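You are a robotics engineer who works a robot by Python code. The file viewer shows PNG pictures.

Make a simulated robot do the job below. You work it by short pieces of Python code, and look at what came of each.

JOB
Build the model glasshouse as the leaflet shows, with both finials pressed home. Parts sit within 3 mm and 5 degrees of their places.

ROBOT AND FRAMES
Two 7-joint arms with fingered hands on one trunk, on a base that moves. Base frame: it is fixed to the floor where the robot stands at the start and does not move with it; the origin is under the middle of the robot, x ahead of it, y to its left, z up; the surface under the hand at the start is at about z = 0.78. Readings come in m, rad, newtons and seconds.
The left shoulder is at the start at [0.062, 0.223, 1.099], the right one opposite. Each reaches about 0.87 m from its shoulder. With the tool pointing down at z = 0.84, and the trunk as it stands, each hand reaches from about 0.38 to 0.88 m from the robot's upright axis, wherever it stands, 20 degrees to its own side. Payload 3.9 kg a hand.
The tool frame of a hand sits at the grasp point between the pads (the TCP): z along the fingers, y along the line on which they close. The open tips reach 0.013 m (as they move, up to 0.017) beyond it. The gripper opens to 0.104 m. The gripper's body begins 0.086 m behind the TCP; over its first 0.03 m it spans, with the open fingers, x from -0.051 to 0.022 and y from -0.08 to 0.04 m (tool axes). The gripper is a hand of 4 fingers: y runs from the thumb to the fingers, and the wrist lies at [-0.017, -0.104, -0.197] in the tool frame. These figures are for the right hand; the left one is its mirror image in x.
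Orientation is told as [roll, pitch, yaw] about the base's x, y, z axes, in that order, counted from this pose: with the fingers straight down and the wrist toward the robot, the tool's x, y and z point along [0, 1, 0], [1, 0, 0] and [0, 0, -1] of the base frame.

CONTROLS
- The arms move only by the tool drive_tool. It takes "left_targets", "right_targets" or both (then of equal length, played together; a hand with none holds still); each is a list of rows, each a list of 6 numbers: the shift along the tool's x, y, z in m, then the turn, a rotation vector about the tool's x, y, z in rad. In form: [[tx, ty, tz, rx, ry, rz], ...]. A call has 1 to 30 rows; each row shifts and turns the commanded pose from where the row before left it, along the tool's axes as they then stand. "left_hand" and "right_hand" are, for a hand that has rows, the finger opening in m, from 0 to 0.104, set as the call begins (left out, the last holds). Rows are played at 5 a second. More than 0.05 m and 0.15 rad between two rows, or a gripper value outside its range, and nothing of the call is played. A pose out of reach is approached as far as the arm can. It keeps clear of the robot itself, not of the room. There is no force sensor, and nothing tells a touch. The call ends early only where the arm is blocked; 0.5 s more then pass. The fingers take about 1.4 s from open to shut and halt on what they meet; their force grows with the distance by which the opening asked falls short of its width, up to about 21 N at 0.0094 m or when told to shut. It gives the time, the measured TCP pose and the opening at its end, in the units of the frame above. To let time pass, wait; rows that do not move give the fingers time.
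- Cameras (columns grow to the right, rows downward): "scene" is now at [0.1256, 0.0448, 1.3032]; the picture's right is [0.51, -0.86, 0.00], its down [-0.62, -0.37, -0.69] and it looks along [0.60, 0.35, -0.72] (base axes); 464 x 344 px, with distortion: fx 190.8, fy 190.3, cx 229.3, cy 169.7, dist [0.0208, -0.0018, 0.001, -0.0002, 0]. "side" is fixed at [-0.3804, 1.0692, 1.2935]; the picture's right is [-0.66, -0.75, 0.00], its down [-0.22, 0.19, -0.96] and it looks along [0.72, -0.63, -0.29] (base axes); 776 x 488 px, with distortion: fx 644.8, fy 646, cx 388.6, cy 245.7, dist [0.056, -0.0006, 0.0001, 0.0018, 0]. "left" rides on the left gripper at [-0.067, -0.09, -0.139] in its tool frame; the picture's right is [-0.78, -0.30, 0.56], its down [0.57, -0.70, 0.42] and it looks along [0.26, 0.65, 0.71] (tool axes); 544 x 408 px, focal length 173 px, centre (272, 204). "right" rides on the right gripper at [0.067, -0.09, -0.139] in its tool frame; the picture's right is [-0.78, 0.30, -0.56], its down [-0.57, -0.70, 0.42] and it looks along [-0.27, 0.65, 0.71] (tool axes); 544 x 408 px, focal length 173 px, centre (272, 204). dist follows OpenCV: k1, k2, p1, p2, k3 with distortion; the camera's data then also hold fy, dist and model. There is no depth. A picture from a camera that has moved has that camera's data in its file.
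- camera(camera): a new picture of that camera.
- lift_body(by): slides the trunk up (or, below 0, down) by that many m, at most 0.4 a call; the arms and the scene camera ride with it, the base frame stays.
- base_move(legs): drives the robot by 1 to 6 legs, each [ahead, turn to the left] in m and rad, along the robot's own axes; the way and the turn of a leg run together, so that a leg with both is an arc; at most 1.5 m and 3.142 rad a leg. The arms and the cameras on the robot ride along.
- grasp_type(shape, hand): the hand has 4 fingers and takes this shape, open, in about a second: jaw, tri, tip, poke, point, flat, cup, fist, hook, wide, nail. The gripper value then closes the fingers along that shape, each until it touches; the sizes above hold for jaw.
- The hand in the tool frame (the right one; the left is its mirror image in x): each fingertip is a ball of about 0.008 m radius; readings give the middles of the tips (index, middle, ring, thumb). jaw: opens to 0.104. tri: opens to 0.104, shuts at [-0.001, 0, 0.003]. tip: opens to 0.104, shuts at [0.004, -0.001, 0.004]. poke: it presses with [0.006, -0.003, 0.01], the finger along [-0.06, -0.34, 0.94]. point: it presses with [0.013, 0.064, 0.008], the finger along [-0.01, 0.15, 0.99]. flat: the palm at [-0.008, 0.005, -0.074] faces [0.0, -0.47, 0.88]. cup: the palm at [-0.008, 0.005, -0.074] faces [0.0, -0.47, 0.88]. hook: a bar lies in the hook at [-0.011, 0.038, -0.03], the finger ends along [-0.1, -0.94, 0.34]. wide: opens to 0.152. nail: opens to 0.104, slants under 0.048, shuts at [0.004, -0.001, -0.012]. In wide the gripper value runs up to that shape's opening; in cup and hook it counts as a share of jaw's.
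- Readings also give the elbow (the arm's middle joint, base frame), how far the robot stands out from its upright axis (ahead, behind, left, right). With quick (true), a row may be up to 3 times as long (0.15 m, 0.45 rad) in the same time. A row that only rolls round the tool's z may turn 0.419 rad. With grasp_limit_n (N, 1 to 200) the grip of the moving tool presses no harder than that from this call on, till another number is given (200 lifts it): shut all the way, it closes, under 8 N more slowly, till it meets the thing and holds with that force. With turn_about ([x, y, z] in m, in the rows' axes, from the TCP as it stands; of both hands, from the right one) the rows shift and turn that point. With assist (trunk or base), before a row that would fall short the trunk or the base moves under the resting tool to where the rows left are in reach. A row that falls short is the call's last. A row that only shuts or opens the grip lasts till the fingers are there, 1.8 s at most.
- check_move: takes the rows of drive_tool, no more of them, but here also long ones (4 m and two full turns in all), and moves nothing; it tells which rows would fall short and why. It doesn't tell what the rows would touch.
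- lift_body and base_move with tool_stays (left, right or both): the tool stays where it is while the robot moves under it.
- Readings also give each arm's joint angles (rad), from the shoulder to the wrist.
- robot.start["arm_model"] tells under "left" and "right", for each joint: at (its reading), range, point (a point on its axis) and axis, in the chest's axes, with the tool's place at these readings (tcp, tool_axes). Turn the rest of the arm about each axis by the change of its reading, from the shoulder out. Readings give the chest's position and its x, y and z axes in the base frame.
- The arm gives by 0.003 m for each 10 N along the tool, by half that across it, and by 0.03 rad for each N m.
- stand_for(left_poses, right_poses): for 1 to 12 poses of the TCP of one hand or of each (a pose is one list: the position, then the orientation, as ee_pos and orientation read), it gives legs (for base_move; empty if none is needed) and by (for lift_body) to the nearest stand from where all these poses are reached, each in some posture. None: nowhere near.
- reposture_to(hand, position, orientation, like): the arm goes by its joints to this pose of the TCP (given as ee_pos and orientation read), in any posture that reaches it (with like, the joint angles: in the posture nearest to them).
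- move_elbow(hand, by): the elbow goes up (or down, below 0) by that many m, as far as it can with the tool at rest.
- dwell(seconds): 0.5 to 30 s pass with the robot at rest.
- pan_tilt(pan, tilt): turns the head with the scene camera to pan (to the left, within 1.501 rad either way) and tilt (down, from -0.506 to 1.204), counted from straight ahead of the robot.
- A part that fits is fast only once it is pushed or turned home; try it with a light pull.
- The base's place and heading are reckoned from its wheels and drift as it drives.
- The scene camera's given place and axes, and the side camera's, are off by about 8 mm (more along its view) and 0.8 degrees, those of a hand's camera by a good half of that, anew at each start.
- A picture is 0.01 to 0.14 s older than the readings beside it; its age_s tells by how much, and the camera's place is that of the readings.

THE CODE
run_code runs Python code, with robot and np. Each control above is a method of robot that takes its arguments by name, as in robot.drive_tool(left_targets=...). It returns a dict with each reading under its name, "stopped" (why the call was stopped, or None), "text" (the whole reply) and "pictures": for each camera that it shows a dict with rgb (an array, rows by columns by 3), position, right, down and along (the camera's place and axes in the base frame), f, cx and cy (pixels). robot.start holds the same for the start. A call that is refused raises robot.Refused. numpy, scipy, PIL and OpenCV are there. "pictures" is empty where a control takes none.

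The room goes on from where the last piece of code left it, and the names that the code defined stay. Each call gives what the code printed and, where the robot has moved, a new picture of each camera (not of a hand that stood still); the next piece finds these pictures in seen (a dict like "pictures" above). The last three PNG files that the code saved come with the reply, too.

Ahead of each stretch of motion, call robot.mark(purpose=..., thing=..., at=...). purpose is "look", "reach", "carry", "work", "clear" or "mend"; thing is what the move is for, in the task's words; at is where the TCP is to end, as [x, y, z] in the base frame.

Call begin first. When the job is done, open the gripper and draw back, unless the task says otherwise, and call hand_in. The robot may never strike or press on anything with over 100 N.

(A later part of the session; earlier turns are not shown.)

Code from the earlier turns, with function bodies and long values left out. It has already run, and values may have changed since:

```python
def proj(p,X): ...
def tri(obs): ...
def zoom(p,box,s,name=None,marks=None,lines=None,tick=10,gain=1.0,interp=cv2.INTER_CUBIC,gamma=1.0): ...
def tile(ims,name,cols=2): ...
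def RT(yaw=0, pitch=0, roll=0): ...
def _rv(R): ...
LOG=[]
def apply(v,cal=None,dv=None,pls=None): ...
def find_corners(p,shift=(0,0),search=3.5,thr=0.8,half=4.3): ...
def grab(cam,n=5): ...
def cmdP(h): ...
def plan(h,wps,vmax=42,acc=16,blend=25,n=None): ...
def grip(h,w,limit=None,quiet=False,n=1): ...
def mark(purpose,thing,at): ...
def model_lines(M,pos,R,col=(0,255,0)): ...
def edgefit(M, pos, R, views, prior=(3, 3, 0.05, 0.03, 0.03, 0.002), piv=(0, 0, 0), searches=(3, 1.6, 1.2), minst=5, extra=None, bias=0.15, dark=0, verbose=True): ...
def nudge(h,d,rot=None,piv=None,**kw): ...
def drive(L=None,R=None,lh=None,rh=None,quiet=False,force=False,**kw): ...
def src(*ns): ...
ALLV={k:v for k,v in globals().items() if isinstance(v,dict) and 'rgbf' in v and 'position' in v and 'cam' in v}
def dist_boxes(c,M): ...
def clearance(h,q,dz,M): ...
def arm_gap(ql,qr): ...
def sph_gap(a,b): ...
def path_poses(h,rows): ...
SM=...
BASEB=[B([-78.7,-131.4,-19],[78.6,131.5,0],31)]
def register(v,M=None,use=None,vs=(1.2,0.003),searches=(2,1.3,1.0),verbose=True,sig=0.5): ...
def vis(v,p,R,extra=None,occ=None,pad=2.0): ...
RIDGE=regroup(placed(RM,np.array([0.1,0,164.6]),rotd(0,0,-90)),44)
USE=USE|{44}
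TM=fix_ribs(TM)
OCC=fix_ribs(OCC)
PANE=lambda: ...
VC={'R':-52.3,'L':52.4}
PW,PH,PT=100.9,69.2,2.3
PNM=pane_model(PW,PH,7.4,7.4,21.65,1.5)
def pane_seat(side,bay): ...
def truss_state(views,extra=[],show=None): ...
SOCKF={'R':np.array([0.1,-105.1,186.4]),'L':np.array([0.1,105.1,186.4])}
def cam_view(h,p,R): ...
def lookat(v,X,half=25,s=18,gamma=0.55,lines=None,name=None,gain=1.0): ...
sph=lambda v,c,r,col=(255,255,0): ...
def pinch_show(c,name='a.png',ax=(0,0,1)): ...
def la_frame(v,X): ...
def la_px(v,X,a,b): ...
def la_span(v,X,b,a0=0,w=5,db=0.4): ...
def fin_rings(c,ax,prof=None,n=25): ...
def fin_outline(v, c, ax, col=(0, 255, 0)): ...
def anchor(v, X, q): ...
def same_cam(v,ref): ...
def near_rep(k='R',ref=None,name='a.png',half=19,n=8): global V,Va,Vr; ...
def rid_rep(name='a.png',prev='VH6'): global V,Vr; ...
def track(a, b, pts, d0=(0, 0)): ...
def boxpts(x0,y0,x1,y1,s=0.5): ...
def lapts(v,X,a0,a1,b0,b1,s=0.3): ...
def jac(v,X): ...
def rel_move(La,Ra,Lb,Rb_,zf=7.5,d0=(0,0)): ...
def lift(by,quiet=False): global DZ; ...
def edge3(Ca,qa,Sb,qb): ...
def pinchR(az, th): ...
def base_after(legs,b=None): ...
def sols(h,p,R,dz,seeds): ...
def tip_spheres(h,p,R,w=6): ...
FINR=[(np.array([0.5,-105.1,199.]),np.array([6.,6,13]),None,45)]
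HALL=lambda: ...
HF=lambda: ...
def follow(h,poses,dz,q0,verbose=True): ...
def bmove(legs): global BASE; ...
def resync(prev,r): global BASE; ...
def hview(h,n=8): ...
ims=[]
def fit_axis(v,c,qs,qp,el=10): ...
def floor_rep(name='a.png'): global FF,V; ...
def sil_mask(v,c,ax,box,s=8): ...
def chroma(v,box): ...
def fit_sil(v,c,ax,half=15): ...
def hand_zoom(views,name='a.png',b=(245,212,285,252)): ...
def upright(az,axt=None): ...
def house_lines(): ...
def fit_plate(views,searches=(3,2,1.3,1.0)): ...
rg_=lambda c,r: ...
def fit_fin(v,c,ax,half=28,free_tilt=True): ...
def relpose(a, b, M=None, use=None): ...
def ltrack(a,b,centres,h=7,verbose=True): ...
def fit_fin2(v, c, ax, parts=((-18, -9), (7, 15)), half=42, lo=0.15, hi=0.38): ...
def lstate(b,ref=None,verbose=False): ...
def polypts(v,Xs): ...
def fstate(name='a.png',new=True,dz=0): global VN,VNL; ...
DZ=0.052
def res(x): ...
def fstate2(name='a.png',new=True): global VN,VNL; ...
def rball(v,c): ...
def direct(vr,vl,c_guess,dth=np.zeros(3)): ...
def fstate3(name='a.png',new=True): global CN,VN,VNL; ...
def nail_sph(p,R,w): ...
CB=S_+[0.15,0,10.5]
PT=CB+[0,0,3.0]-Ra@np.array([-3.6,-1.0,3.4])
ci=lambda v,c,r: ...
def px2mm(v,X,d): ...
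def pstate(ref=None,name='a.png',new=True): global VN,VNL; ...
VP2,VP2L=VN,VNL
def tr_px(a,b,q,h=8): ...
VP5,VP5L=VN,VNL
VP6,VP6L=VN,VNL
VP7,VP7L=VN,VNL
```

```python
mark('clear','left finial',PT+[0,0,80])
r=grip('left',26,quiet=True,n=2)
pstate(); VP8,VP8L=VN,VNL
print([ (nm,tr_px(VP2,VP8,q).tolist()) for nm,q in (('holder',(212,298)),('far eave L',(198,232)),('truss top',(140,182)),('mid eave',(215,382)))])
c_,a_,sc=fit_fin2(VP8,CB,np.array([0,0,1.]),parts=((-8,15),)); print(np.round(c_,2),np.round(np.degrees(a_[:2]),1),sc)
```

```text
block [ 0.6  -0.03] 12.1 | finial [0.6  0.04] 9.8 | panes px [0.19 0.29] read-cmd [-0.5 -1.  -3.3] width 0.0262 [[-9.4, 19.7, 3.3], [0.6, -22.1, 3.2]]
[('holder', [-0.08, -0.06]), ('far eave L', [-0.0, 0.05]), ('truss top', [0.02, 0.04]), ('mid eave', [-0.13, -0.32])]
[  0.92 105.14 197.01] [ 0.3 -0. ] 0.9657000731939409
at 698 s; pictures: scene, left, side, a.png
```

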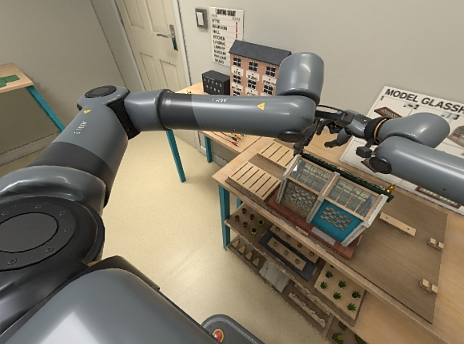

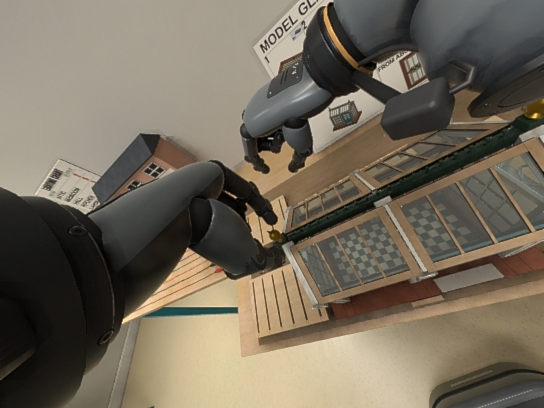

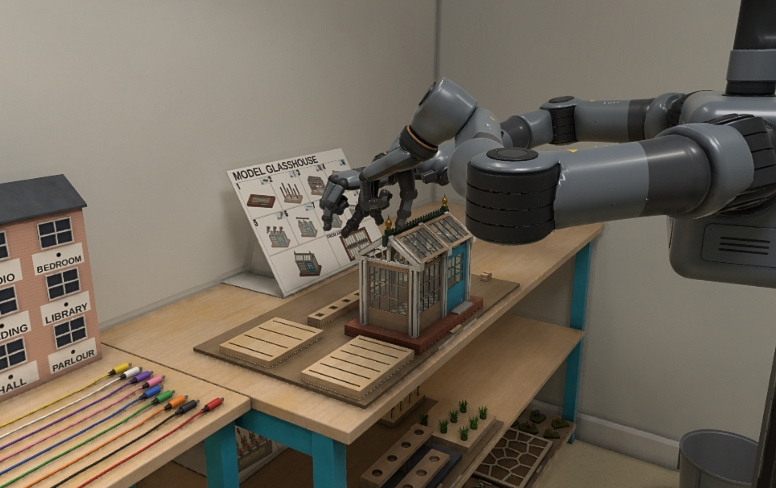

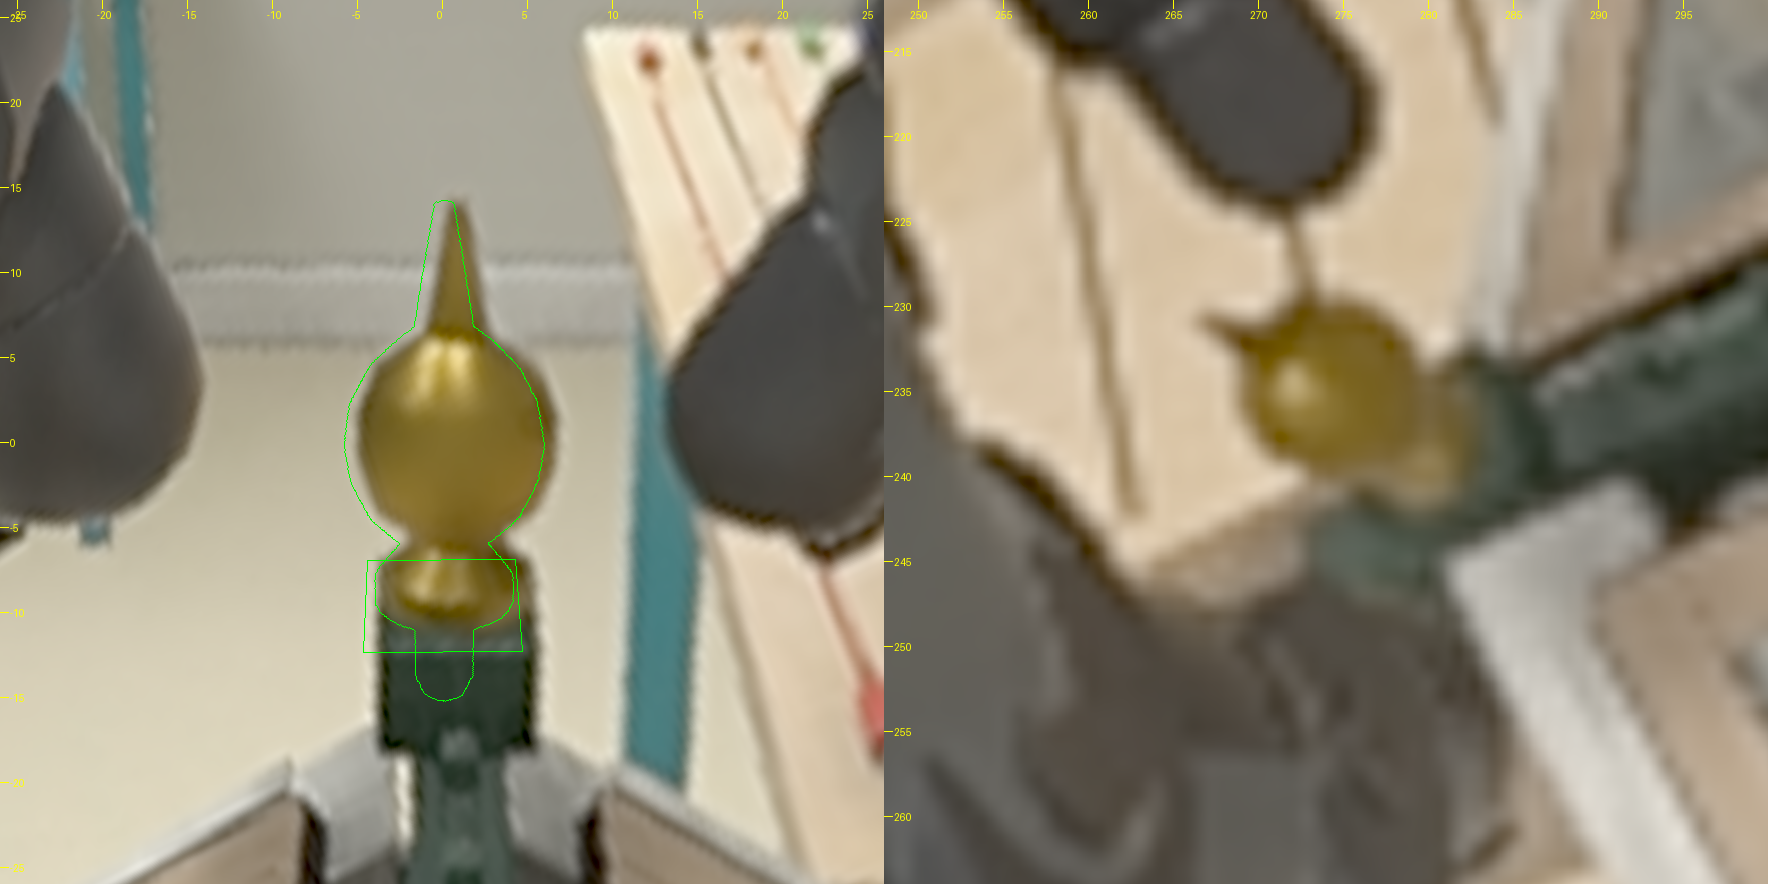

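```python
FINL=[(np.array([0.6,105.1,199.]),np.array([6.,6.,13.]),None,45)]; MF=HALL()+FINR+FINL
ql_=LOG[-1]['left_joint angles']; qr_=LOG[-1]['right_joint angles']; pl0,Rl0=cmdP('left'); pr0,Rr0=cmdP('right')
EL=np.array([-75,235,280.]); ER=np.array([-75,-230,280.])
rl=plan('left',[(pl0+[0,0,45],Rl0,18),(pl0+[-10,35,75],RT(0),35),(EL,RT(-25),40)],acc=10,blend=25)
rr=plan('right',[(pr0+[8,-8,70],Rr0,22),(np.array([110,-20,295.]),RT(50,-8),42),(np.array([20,-170,300.]),RT(30),42),(ER,RT(25),42)],acc=10,blend=40)
pl_=path_poses('left',rl); pr_=path_poses('right',rr); fl_=follow('left',pl_,DZ,ql_); fr_=follow('right',pr_,DZ,qr_)
for i in range(max(len(rl),len(rr))):
    a=pl_[min(i,len(rl)-1)]; b=pr_[min(i,len(rr)-1)]; fa=fl_[min(i,len(rl)-1)]; fb=fr_[min(i,len(rr)-1)]
    sa=tip_spheres('left',a[0]+[0,0,-4],a[1],26); sb=tip_spheres('right',b[0],b[1],40)
    print(i,np.round(a[0]),round(min(dist_boxes(c,MF)-r for c,r in sa)),round(fa[2],2),'|',np.round(b[0]),round(min(dist_boxes(c,MF)-r for c,r in sb)),min(clearance('right',fb[0],DZ,MF).values()),round(fb[2],2),'gap',round(sph_gap(sa,sb)),round(arm_gap(fa[0],fb[0])[0]))
for h,p_,R_ in (('left',)+pl_[-1],('right',)+pr_[-1]): print(np.round(proj(cam_view(h,p_,R_),[[-68,105,137],[-68,-105,137],[0,105,200],[0,-105,200],[-78,131,0],[-78,-131,0]])).tolist())
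```

```text
0 [ -1. 112. 211.] 6 0.37 | [129.  83. 174.] 49 40 0.88 gap 57 84
1 [ -1. 112. 225.] 7 0.36 | [130.  81. 188.] 56 55 0.88 gap 59 85
2 [ -2. 113. 242.] 18 0.37 | [133.  79. 209.] 70 77 0.87 gap 64 86
3 [ -4. 121. 258.] 32 0.37 | [133.  73. 230.] 85 98 0.86 gap 71 93
4 [-10. 140. 275.] 50 0.35 | [132.  61. 246.] 98 117 0.84 gap 89 113
5 [-23. 164. 282.] 66 0.33 | [126.  37. 262.] 107 141 0.8 gap 121 143
6 [-41. 188. 281.] 81 0.29 | [117.   6. 280.] 120 169 0.77 gap 164 185
7 [-56. 209. 281.] 98 0.29 | [104. -27. 292.] 108 183 0.72 gap 206 226
8 [-67. 223. 280.] 112 0.29 | [ 85. -62. 296.] 87 183 0.6 gap 244 263
9 [-73. 232. 280.] 121 0.3 | [ 64. -97. 298.] 77 186 0.48 gap 277 290
10 [-75. 235. 280.] 124 0.3 | [  43. -132.  299.] 83 194 0.38 gap 307 310
11 [-75. 235. 280.] 124 0.3 | [  19. -165.  298.] 86 205 0.28 gap 323 318
12 [-75. 235. 280.] 124 0.3 | [ -12. -190.  293.] 87 214 0.16 gap 338 319
13 [-75. 235. 280.] 124 0.3 | [ -40. -208.  287.] 95 224 0.06 gap 349 320
14 [-75. 235. 280.] 124 0.3 | [ -59. -220.  283.] 106 235 0.0 gap 357 320
15 [-75. 235. 280.] 124 0.3 | [ -71. -228.  281.] 114 251 0.0 gap 363 321
16 [-75. 235. 280.] 124 0.3 | [ -75. -230.  280.] 117 258 0.0 gap 365 320
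[[362.0, 196.0], [431.0, 95.0], [316.0, 164.0], [386.0, 65.0], [371.0, 236.0], [437.0, 139.0]]
[[114.0, 98.0], [184.0, 198.0], [160.0, 67.0], [230.0, 166.0], [108.0, 141.0], [174.0, 238.0]]
at 698 s; pictures: none, as the robot has not moved
```

```python
ER=np.array([15,-235,265.])
rr=plan('right',[(pr0+[8,-8,70],Rr0,22),(np.array([115,-20,290.]),RT(48,-8),42),(np.array([65,-160,295.]),RT(22),42),(ER,RT(10),42)],acc=10,blend=40)
pr_=path_poses('right',rr); fr_=follow('right',pr_,DZ,qr_); T_=[]
for i in range(max(len(rl),len(rr))):
    a=pl_[min(i,len(rl)-1)]; b=pr_[min(i,len(rr)-1)]; fa=fl_[min(i,len(rl)-1)]; fb=fr_[min(i,len(rr)-1)]
    sa=tip_spheres('left',a[0]+[0,0,-4],a[1],26); sb=tip_spheres('right',b[0],b[1],40)
    T_.append((round(min(dist_boxes(c,MF)-r for c,r in sb)),min(clearance('right',fb[0],DZ,MF).values()),round(sph_gap(sa,sb)),round(arm_gap(fa[0],fb[0])[0]),round(float(fb[2]),2)))
print(T_)
if min(min(t[:4]) for t in T_)>35 and min(t[4] for t in T_)>0.12:
    mark('clear','left finial',EL)
    r=drive(L=rl,R=rr,lh=34,rh=34)
```

```text
[(49, 40, 57, 84, 0.88), (56, 55, 59, 85, 0.88), (70, 77, 64, 85, 0.87), (85, 98, 72, 94, 0.86), (97, 117, 90, 113, 0.84), (105, 139, 123, 143, 0.8), (117, 165, 166, 184, 0.77), (112, 179, 209, 224, 0.74), (93, 181, 254, 260, 0.64), (83, 184, 282, 288, 0.54), (87, 191, 305, 308, 0.46), (97, 196, 323, 318, 0.37), (105, 198, 335, 318, 0.27), (110, 201, 345, 319, 0.21), (116, 204, 351, 319, 0.17), (118, 205, 353, 320, 0.17)]
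t 701.2 stopped None chest z 1.1461
  left cmd [-75. 235. 280.] read-cmd [ 0.1 -0.4 -6.6] mrad [-4. -7. -6.] grip 0.0321 q [ 0.96  1.66 -0.61  2.21  1.74 -1.08  0.27]
  right cmd [  15. -235.  265.] read-cmd [-0.3  2.8 -2.8] mrad [ 0. -1. -1.] grip 0.0316 q [ 1.67  1.79 -1.46  2.37  1.36 -1.11  1.07]
at 701 s; pictures: scene, right, left, side
```

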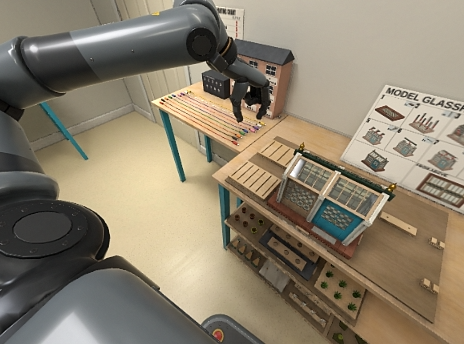

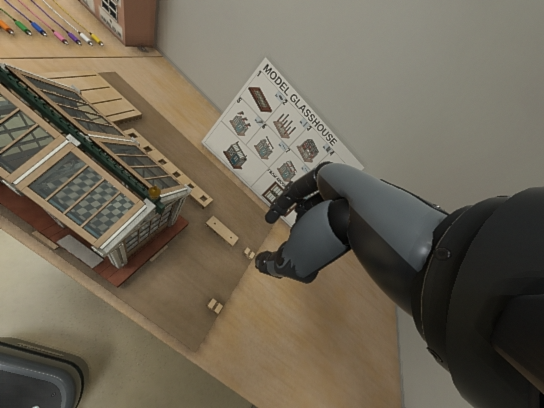

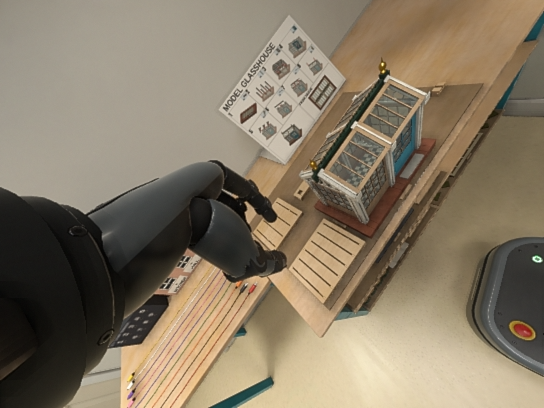

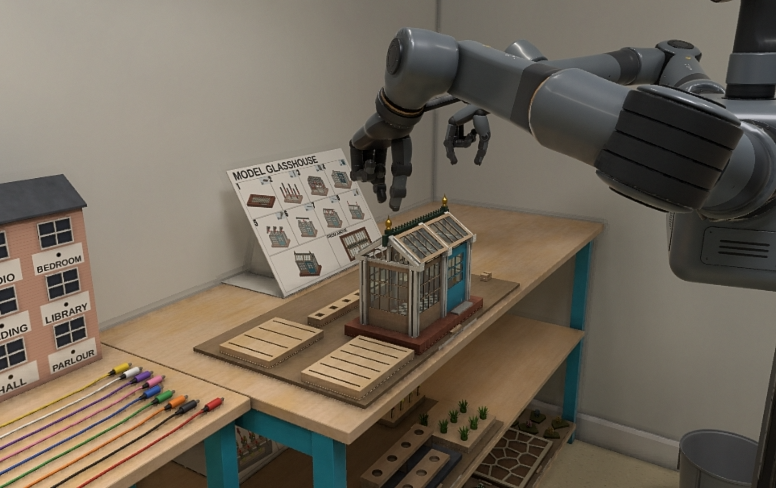

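```python
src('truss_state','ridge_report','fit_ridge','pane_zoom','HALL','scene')
FL=hview('left',12); FR=hview('right',12); FS_=grab('side',12); FC=grab('scene',12)
print(np.round(FL['position']),np.round(FR['position']))
tile([lookat(FL,[0,0,110],half=170,s=2.7,gamma=0.7),lookat(FR,[0,-30,120],half=170,s=2.7,gamma=0.7)],'a.png',2)
tile([zoom(FS_,(330,180,500,360),5,tick=50,gamma=0.7),zoom(FC,(255,130,415,280),6,tick=50,gamma=0.7)],'b.png',2)
tile([zoom(FS_,(225,140,390,300),6,tick=50,gamma=0.8),zoom(FL,(212,10,352,170),6,tick=50,gamma=0.8)],'c.png',2)
```

```text
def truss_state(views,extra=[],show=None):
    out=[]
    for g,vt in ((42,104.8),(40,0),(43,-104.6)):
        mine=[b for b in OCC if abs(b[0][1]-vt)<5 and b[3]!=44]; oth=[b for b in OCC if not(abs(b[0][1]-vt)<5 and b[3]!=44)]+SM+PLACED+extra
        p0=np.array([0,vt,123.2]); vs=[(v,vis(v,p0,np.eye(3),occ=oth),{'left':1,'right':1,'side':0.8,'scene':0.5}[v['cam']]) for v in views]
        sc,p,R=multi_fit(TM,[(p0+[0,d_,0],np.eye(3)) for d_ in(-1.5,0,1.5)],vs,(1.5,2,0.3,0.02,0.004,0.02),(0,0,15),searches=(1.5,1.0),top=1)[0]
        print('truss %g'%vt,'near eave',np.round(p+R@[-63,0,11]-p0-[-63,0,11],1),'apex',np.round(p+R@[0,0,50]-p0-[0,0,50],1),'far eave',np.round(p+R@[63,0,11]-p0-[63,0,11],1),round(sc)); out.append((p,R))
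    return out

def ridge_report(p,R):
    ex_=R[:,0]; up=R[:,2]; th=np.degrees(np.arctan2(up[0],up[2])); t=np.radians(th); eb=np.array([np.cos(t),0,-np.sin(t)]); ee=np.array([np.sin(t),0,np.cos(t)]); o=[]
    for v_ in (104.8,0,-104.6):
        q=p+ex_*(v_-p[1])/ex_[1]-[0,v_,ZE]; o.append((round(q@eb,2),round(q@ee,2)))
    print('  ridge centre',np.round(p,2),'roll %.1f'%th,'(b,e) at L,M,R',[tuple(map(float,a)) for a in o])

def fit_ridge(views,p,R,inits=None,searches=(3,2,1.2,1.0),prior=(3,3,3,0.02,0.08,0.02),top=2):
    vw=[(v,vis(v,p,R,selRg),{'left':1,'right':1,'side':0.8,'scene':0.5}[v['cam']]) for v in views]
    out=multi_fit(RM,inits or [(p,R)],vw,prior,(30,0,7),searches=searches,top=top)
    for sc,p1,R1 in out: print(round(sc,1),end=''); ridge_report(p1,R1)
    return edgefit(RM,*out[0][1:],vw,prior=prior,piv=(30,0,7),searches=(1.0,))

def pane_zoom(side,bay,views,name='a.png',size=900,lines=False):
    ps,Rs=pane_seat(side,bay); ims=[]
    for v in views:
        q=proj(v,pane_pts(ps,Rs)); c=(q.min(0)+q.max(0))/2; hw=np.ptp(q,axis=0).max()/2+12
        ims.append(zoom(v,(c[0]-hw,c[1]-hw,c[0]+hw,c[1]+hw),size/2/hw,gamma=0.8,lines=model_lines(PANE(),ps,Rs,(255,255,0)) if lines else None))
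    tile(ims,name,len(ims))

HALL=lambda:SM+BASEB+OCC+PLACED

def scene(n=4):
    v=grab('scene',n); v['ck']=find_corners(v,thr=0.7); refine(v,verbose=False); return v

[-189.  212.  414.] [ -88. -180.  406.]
at 701 s; pictures: a.png, b.png, c.png
```

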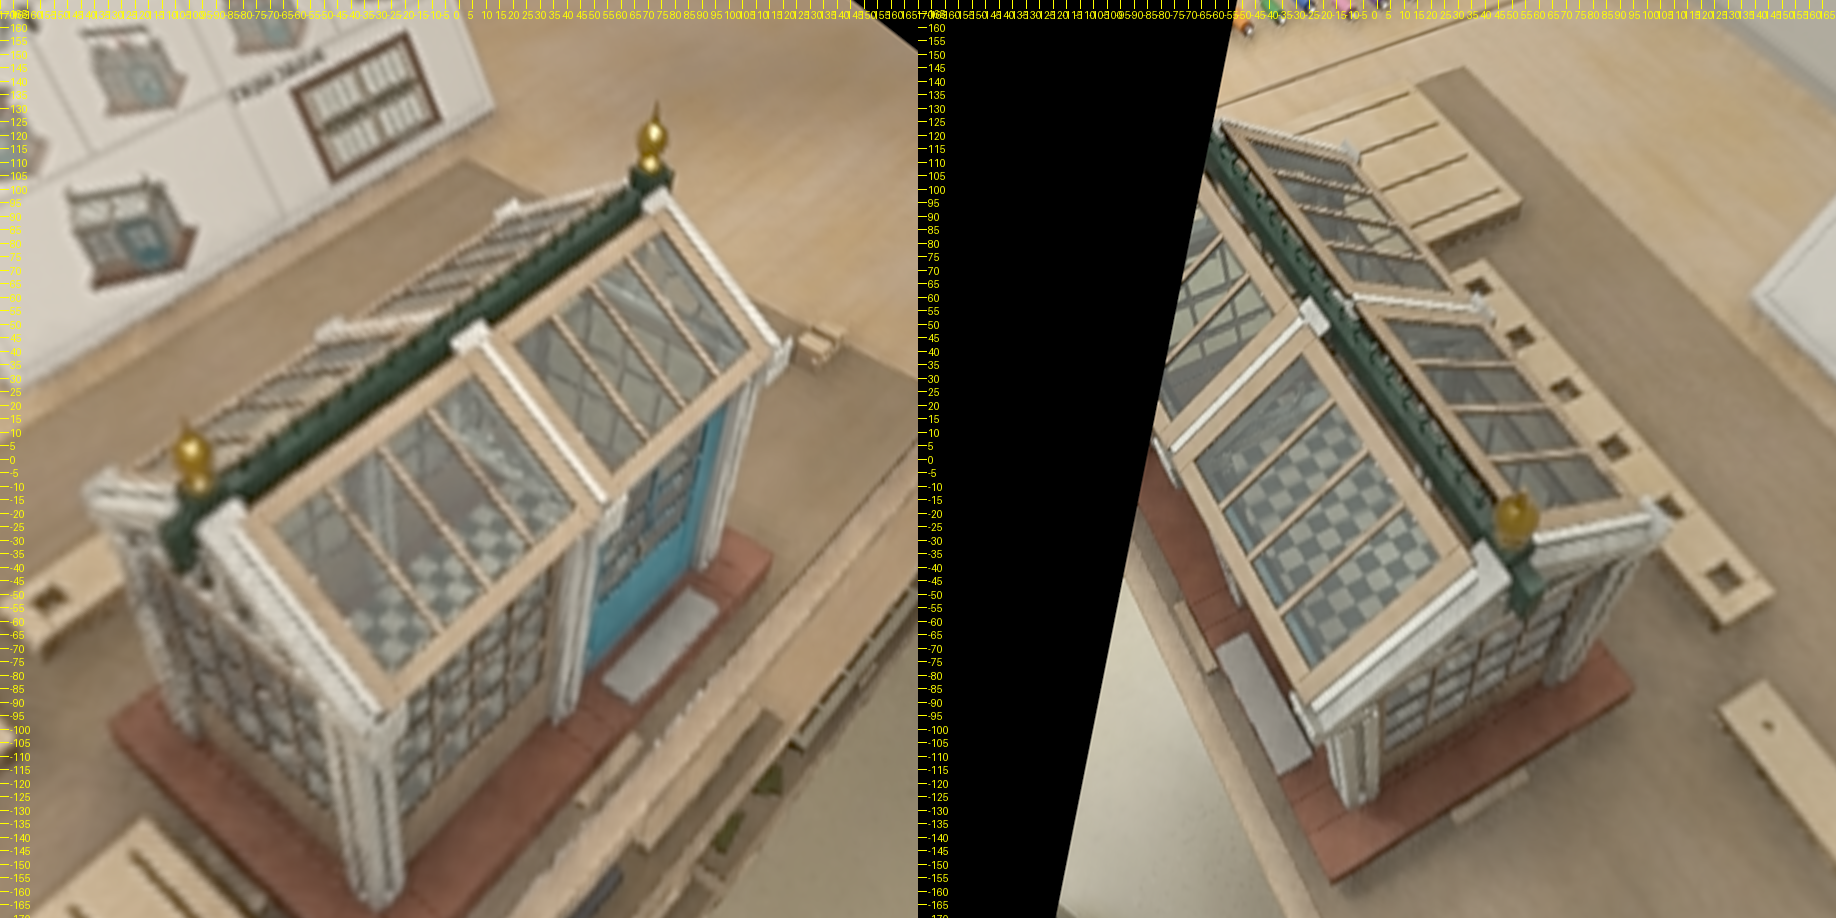

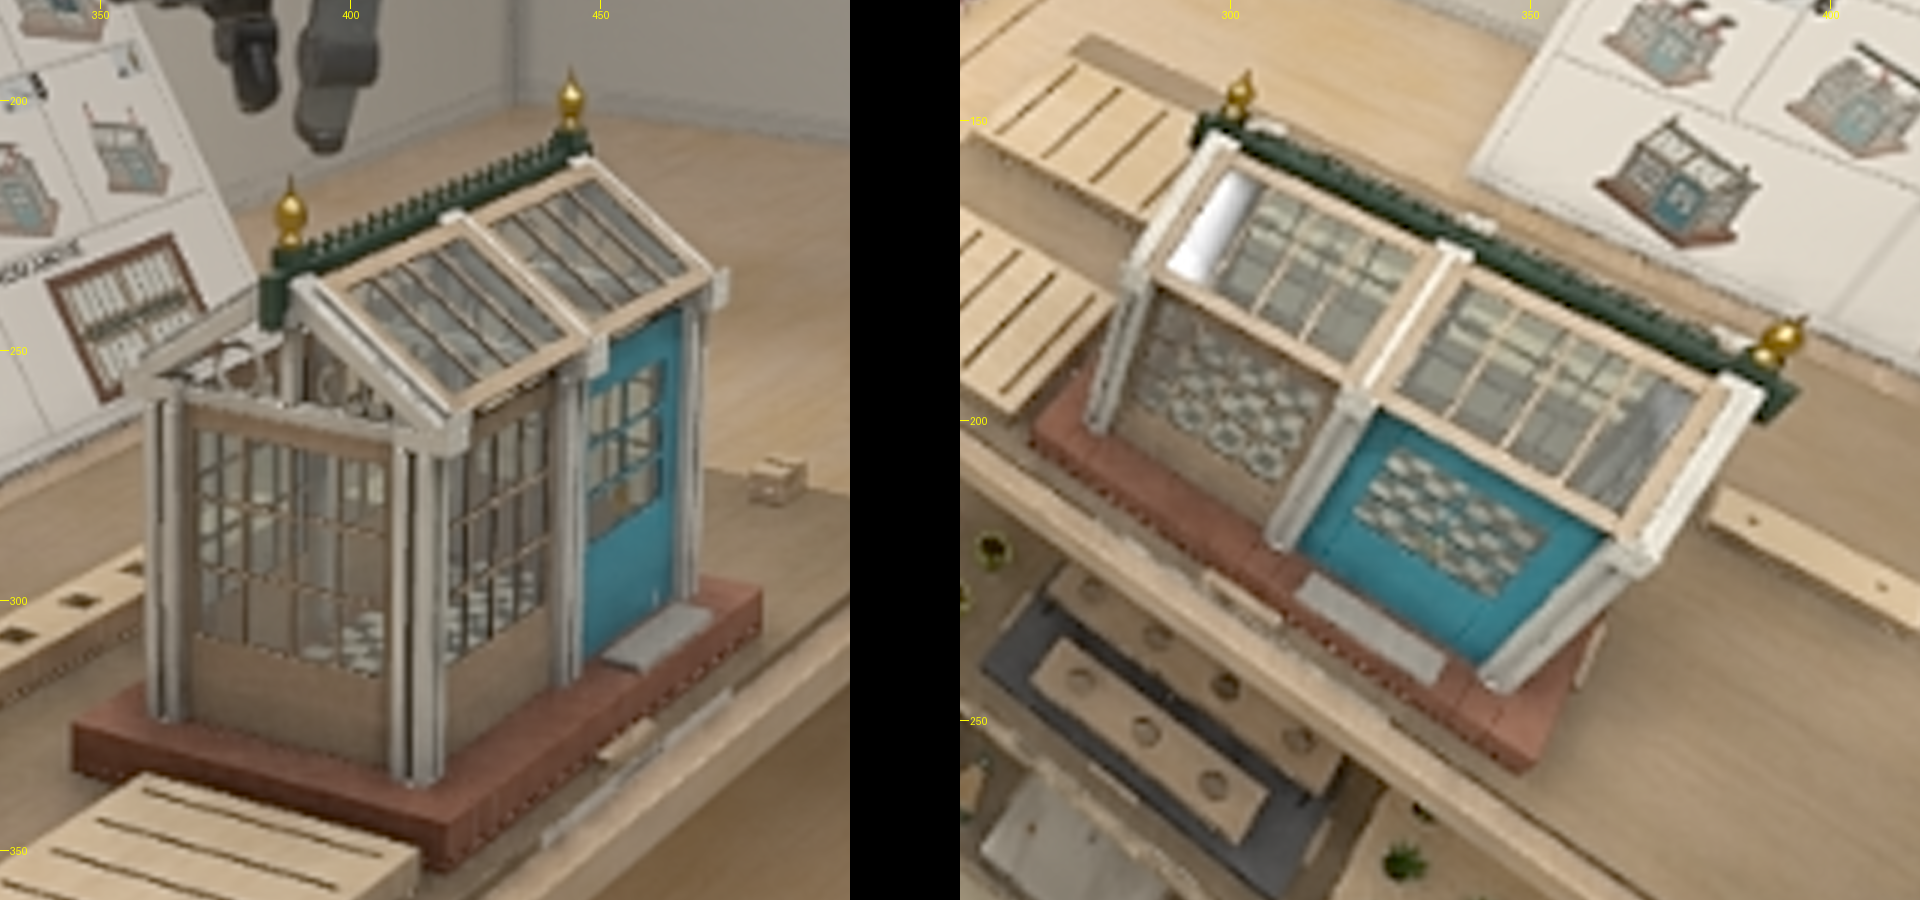

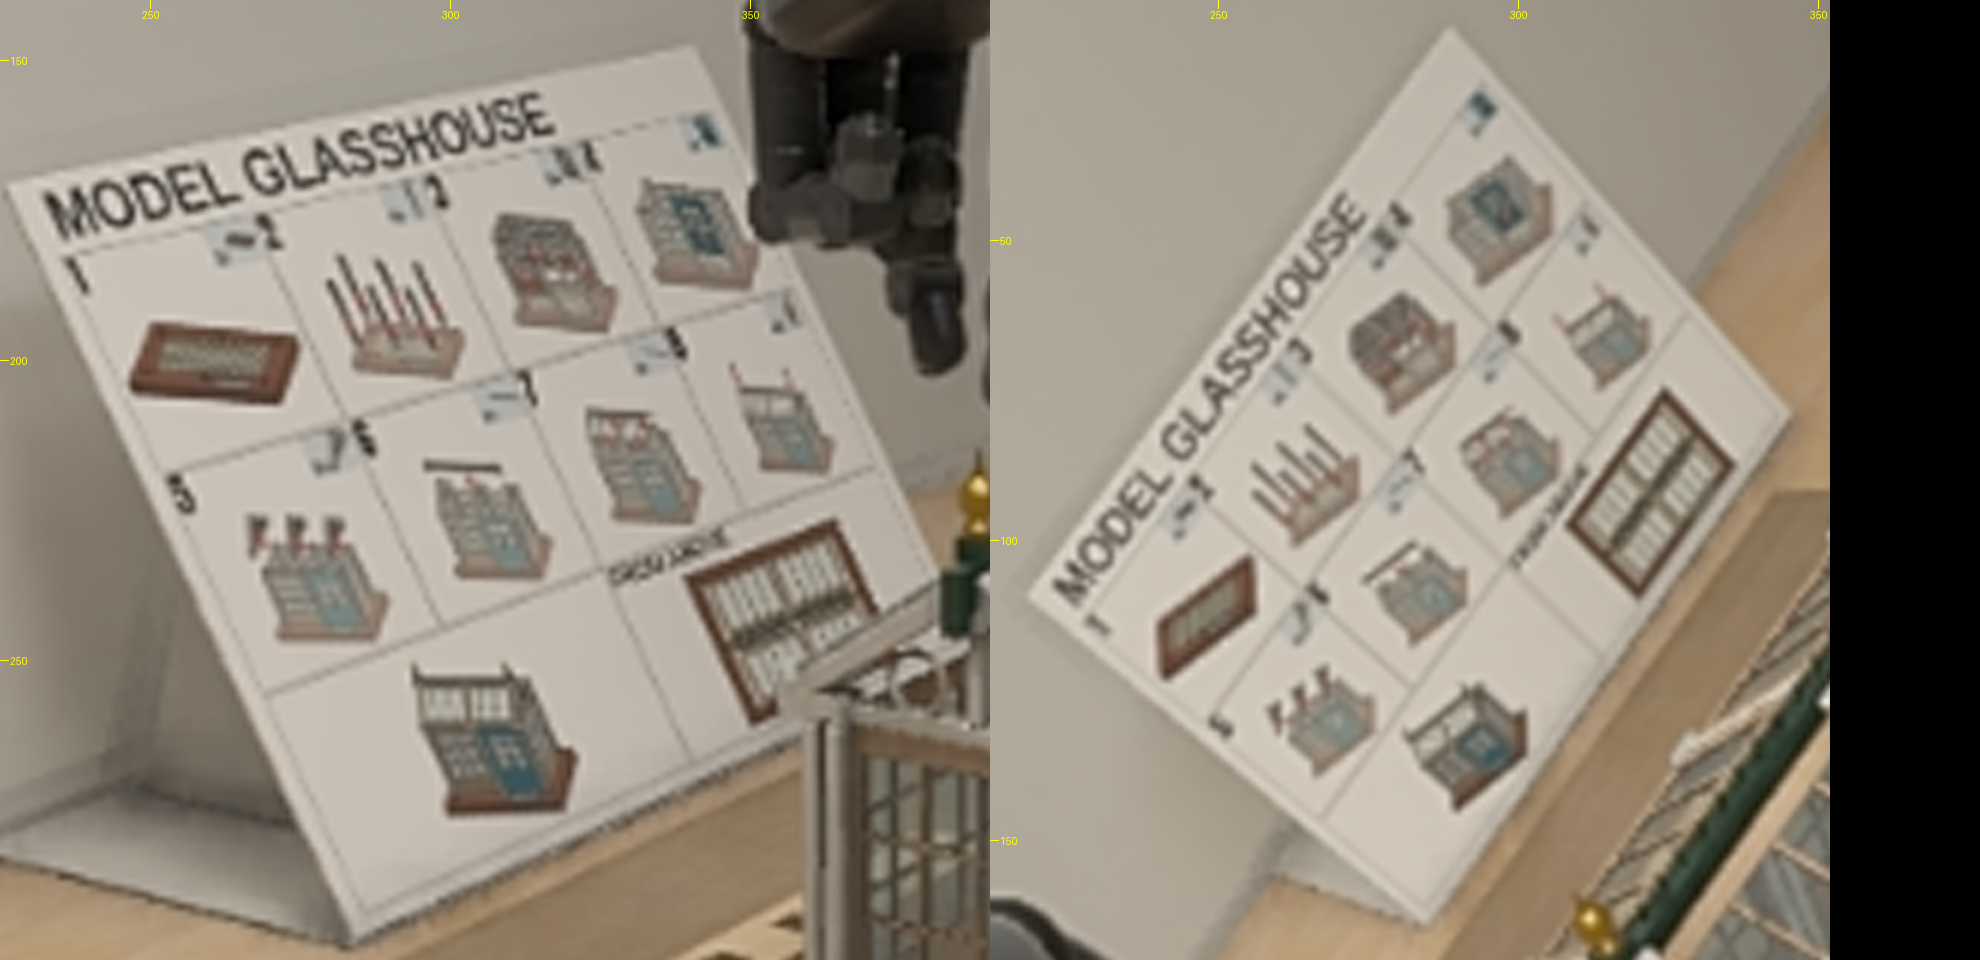

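```python
print(USE); print(sorted(set(b[3] for b in BASEB)),sorted(set(b[3] for b in SM)),sorted(set(b[3] for b in OCC)))
for v_ in (FL,FR,FS_,FC):
    v_['ck']=find_corners(v_,thr=0.8) if v_['cam'] in ('left','right') else np.zeros((0,7)); print(len(v_['ck']),end=' ')
    register(v_,HALL(),vs=(2,0.005),searches=(3,2,1.3,1.0))
VS_=[FL,FR,FS_,FC]
ts=truss_state(VS_)
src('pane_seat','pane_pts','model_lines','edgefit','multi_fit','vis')
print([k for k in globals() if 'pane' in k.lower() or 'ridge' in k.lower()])
```

```text
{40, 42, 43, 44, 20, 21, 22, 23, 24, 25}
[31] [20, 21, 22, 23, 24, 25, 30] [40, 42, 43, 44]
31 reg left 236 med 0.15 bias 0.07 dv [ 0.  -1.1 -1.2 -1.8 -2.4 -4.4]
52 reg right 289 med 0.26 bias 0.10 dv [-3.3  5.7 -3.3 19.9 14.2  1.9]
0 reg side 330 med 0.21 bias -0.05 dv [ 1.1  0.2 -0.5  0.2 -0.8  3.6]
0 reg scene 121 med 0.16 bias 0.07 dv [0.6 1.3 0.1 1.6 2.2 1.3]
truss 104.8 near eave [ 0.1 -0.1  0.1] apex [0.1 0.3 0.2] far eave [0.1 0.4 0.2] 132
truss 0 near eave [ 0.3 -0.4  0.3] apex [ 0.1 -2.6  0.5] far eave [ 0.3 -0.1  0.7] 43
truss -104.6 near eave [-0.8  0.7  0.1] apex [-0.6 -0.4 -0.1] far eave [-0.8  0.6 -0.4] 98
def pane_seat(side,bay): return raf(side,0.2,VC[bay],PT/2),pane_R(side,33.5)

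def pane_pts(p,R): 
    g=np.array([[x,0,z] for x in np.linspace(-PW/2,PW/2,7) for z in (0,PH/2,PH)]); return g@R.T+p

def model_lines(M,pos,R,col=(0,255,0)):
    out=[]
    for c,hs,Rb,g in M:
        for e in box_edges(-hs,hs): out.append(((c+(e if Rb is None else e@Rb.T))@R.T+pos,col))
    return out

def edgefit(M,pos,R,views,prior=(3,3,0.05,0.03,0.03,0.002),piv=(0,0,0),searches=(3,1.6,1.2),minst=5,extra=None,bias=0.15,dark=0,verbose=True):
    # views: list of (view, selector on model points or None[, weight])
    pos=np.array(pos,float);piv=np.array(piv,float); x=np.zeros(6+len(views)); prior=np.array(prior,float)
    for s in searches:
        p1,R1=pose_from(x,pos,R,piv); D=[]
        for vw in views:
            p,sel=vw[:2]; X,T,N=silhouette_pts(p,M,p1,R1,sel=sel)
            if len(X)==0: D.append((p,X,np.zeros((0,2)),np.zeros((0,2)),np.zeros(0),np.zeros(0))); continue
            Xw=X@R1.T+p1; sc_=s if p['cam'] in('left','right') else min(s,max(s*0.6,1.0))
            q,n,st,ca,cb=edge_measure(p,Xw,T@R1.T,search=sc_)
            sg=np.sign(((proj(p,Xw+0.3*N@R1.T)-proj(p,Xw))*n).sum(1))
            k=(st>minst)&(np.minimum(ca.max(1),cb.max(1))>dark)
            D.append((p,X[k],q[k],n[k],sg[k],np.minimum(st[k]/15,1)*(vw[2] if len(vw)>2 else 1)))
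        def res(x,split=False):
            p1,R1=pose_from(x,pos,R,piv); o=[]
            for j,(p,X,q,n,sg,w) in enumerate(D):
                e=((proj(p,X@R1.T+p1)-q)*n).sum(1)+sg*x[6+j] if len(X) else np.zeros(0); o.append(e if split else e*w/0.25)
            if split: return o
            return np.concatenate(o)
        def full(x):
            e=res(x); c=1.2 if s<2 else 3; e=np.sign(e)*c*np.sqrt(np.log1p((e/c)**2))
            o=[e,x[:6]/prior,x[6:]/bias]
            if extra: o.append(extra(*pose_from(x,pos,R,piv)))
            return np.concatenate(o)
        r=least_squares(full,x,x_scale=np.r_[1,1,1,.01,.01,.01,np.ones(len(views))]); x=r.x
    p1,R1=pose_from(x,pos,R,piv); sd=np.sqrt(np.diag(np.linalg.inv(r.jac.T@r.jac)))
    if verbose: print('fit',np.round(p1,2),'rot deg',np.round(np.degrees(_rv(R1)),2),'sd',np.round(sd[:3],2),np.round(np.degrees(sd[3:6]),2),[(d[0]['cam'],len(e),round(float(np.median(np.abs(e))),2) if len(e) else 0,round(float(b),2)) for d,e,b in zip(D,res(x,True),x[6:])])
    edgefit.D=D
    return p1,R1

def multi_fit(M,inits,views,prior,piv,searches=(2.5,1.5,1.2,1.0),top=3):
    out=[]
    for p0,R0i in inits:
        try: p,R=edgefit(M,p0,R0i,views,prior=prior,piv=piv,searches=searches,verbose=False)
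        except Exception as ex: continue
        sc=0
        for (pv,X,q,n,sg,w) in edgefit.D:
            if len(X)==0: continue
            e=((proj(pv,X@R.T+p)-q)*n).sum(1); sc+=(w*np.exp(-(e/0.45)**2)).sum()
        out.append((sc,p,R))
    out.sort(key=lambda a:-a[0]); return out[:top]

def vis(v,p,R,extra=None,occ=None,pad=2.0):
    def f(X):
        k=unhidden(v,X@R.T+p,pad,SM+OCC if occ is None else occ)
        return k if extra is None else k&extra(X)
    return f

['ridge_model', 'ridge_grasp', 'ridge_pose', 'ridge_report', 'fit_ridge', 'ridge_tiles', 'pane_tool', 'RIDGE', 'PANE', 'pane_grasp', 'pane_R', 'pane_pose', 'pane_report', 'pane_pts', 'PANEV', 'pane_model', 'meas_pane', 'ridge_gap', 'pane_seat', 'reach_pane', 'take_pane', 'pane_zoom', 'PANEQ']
at 701 s; pictures: none, as the robot has not moved
```

```python
best=None
for d0 in ([0,0,0],[1,0,0],[-1,0,0],[0,1,0],[0,-1,0]):
    v_=dict(FR); v_['dv']=np.r_[d0,0,0,0].astype(float); v_.update(apply(v_)); v_['ck']=np.zeros((0,7)); register(v_,HALL(),vs=(1.2,0.003),searches=(2,1.3,1.0),use=USE|{31})
    if best is None: best=v_
FR2=best
ln=house_lines()+[l for vt in (104.8,0,-104.6) for l in model_lines(TM,np.array([0,vt,123.2]),np.eye(3),(255,0,255))]
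tile([lookat(FR2,[0,-50,130],half=120,s=4,gamma=0.7,lines=ln),lookat(FL,[0,0,140],half=120,s=4,gamma=0.7,lines=ln)],'a.png',2)
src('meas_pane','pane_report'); print(VC)
```

```text
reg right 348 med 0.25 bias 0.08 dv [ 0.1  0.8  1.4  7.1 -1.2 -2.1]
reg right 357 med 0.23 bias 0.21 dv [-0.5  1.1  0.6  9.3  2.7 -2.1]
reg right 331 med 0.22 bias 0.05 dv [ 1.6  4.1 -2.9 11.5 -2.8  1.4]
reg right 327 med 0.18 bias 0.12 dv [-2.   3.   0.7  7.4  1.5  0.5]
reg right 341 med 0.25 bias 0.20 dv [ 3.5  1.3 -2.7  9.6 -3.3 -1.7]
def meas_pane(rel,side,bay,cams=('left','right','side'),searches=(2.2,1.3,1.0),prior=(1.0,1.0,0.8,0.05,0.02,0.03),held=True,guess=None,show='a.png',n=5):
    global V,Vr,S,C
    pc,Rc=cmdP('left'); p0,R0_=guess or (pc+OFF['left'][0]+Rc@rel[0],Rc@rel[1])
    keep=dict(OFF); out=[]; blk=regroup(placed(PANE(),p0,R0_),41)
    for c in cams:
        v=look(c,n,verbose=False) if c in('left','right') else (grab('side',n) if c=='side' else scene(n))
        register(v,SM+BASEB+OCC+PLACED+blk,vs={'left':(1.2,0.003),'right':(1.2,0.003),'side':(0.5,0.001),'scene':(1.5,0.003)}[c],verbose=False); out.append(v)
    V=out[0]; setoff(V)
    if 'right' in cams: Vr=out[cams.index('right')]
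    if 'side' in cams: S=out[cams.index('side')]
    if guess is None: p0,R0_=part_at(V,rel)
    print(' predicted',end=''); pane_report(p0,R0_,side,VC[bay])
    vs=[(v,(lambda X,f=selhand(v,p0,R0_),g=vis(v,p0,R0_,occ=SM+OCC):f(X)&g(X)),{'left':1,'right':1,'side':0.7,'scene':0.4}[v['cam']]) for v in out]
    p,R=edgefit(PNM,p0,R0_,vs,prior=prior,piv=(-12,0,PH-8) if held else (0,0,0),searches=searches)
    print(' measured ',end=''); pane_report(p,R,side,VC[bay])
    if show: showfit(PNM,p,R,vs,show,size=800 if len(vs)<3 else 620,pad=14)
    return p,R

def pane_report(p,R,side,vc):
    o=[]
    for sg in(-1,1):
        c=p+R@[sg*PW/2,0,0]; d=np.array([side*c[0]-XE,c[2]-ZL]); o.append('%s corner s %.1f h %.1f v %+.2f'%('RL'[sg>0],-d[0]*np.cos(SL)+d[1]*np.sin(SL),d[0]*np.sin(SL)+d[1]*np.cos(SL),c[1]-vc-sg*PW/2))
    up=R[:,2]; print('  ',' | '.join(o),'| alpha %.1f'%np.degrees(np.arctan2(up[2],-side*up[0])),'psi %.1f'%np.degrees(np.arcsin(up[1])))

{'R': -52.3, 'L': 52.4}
at 701 s; pictures: a.png
```

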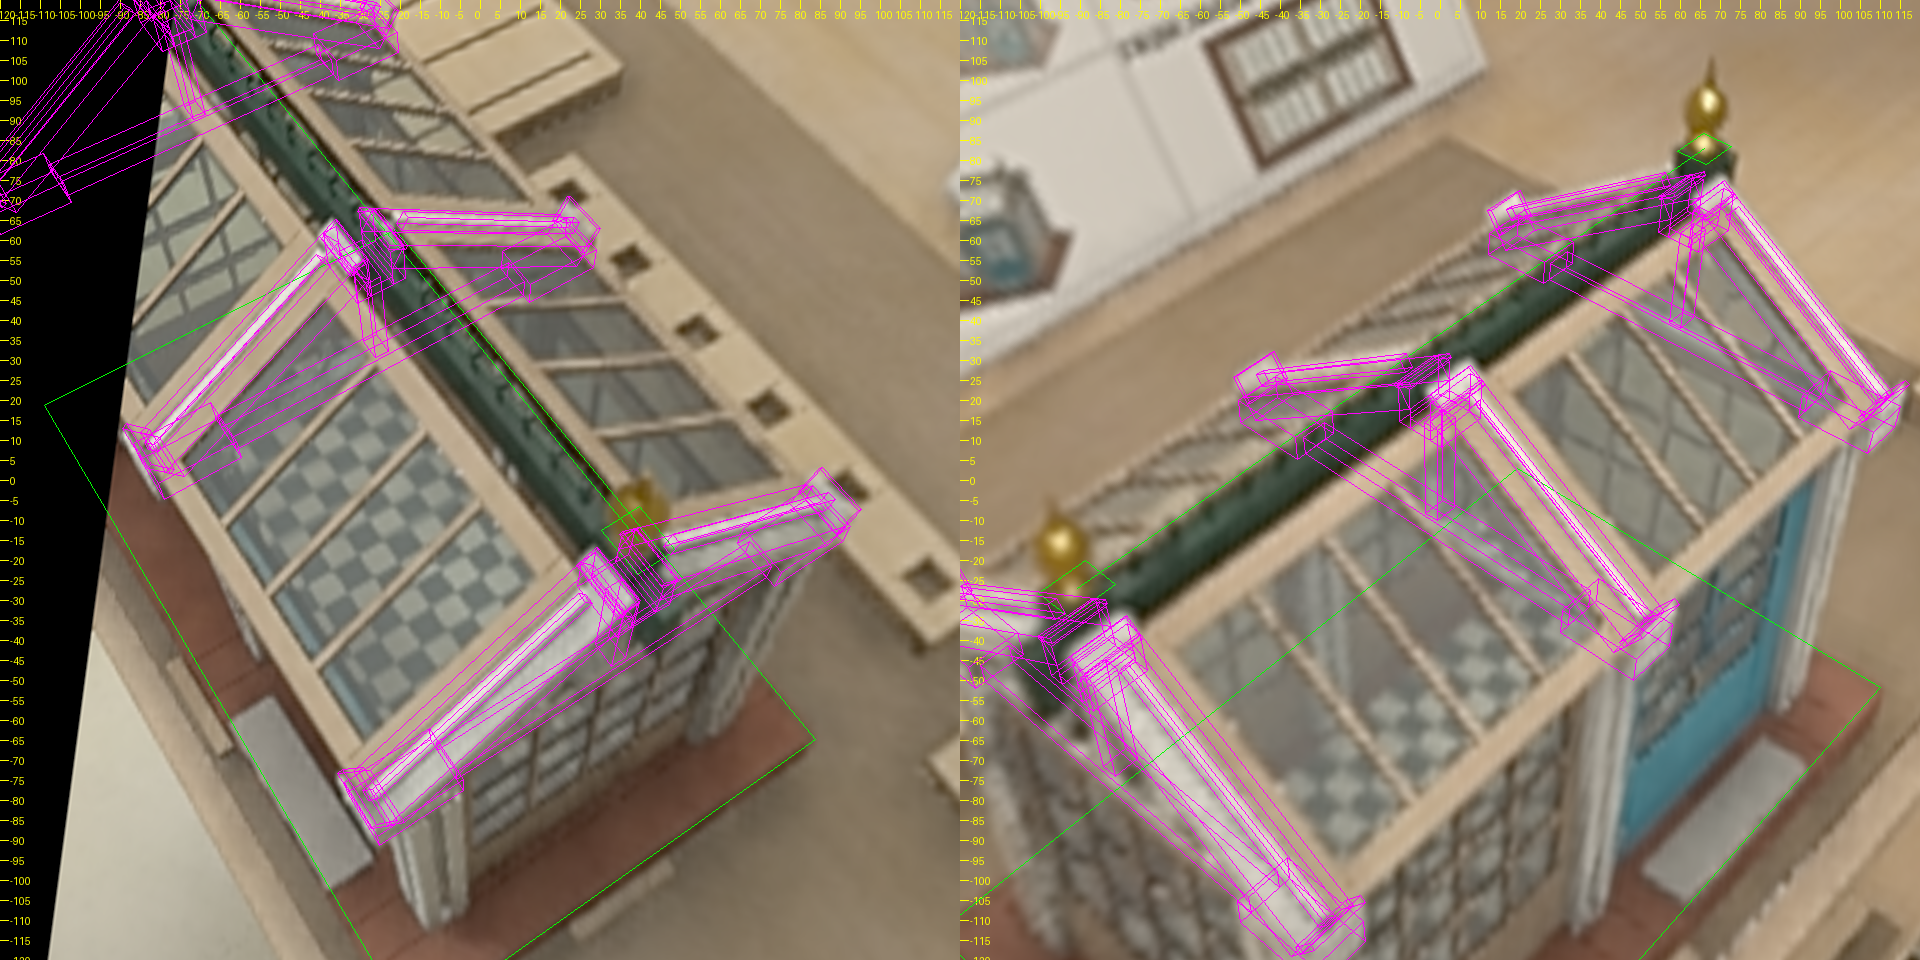

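```python
v_=dict(FR); v_['dv']=np.array([0,1,0,0,0,0.]); v_.update(apply(v_)); v_['ck']=np.zeros((0,7)); register(v_,HALL(),vs=(1.2,0.003),searches=(2,1.3,1.0),use=USE|{31}); FR2=v_
VS_=[FL,FR2,FS_,FC]
ts=truss_state(VS_)
for side in (-1,1):
    for bay in 'LR':
        p0,R0_=pane_seat(side,bay); vs_=[(v,vis(v,p0,R0_,occ=SM+OCC),{'left':1,'right':1,'side':0.7,'scene':0.4}[v['cam']]) for v in (VS_ if side<0 else VS_[:2])]
        p_,R_=edgefit(PNM,p0,R0_,vs_,prior=(2,2,2,0.05,0.05,0.05),searches=(1.8,1.2,1.0),verbose=False)
        G_=np.array([[0,0,PH/2]]); print('pane',side,bay,'centre shift',np.round((G_@R_.T+p_-G_@R0_.T-p0)[0],1),'turn %.1f'%np.degrees(np.linalg.norm(_rv(R_@R0_.T))))
for k in 'LR':
    c0_=np.array(SOCKF[k])+[0,0,10.5]; ob=[]
    for v in VS_:
        q=proj(v,c0_)[0]
        if q.min()<16: continue
        qq,sc=fit_sil(v,c0_,[0,0,1.],half=14 if v['cam']!='scene' else 9); ob.append((v,qq))
    X,e=tri(ob); print('finial',k,np.round(X,1),e)
sv=[(k,v) for k,v in ALLV.items() if isinstance(v,dict) and v.get('cam')=='side']; print([(k,v['read']['clock']) for k,v in sv][-8:]); print(type(RIDGE),RIDGE if len(str(RIDGE))<600 else '')
```

```text
reg right 327 med 0.18 bias 0.12 dv [-2.   3.   0.7  7.4  1.5  0.5]
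truss 104.8 near eave [0.9 0.1 0.4] apex [ 1.2 -2.6 -0.2] far eave [ 0.9 -2.6 -0.7] 108
truss 0 near eave [ 0.3 -0.8  0.2] apex [ 0.1 -2.6  0.4] far eave [ 0.3 -0.1  0.8] 44
truss -104.6 near eave [-1.   0.8  0.1] apex [-0.8 -0.4 -0.2] far eave [-1.   0.4 -0.4] 95
Traceback (most recent call last):
  File "code429", line 7, in <module>
    p_,R_=edgefit(PNM,p0,R0_,vs_,prior=(2,2,2,0.05,0.05,0.05),searches=(1.8,1.2,1.0),verbose=False)
          ~~~~~~~^^^^^^^^^^^^^^^^^^^^^^^^^^^^^^^^^^^^^^^^^^^^^^^^^^^^^^^^^^^^^^^^^^^^^^^^^^^^^^^^^^
  File "code26", line 78, in edgefit
    p,sel=vw[:2]; X,T,N=silhouette_pts(p,M,p1,R1,sel=sel)
                        ~~~~~~~~~~~~~~^^^^^^^^^^^^^^^^^^^
  File "code26", line 56, in silhouette_pts
    if fb==fc: continue
       ^^^^^^
ValueError: The truth value of an array with more than one element is ambiguous. Use a.any() or a.all()
at 701 s; pictures: none, as the robot has not moved
```

```python
print(type(PNM),np.shape(PNM) if isinstance(PNM,np.ndarray) else len(PNM)); print(len(PANE()),PANE()[0]); 
sv=[(k,v) for k,v in list(ALLV.items())+list(globals().items()) if isinstance(v,dict) and v.get('cam')=='side' and 'read' in v]; print(sorted([(v['read']['clock'],k) for k,v in sv])[-14:])
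def top_lines(vt):
    return [l for l in model_lines(TM,np.array([0,vt,123.2]),np.eye(3),(255,0,255))]
ims=[]
for v in (FL,FR2,FS_):
    ims.append(lookat(v,[-12,0,168],half=26,s=12,gamma=0.8))
for v in (FL,FR2,FS_):
    ims.append(lookat(v,[-12,0,168],half=26,s=12,gamma=0.8,lines=top_lines(0)))
tile(ims,'a.png',3)
for b in TM: print(np.round(b[0],1),np.round(b[1],1),b[2] is not None)
```

```text
<class 'list'> 7
Traceback (most recent call last):
  File "code430", line 1, in <module>
    print(type(PNM),np.shape(PNM) if isinstance(PNM,np.ndarray) else len(PNM)); print(len(PANE()),PANE()[0]);
                                                                                          ~~~~^^
  File "code239", line 11, in <lambda>
    PANE=lambda: WM(PW,PH,PT)
                 ~~^^^^^^^^^^
  File "code66", line 2, in <lambda>
    WM=lambda W=97,H=122,t=2:[B([-W/2,-t/2,0],[W/2,t/2,H],0)]   # x along the width, y the normal, z up from the bottom edge
                              ~^^^^^^^^^^^^^^^^^^^^^^^^^^^^^
  File "code26", line 5, in B
    lo=np.array(lo,float);hi=np.array(hi,float); return ((lo+hi)/2,(hi-lo)/2,R,g)
ValueError: setting an array element with a sequence. The requested array has an inhomogeneous shape after 1 dimensions. The detected shape was (3,) + inhomogeneous part.
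at 701 s; pictures: none, as the robot has not moved
```

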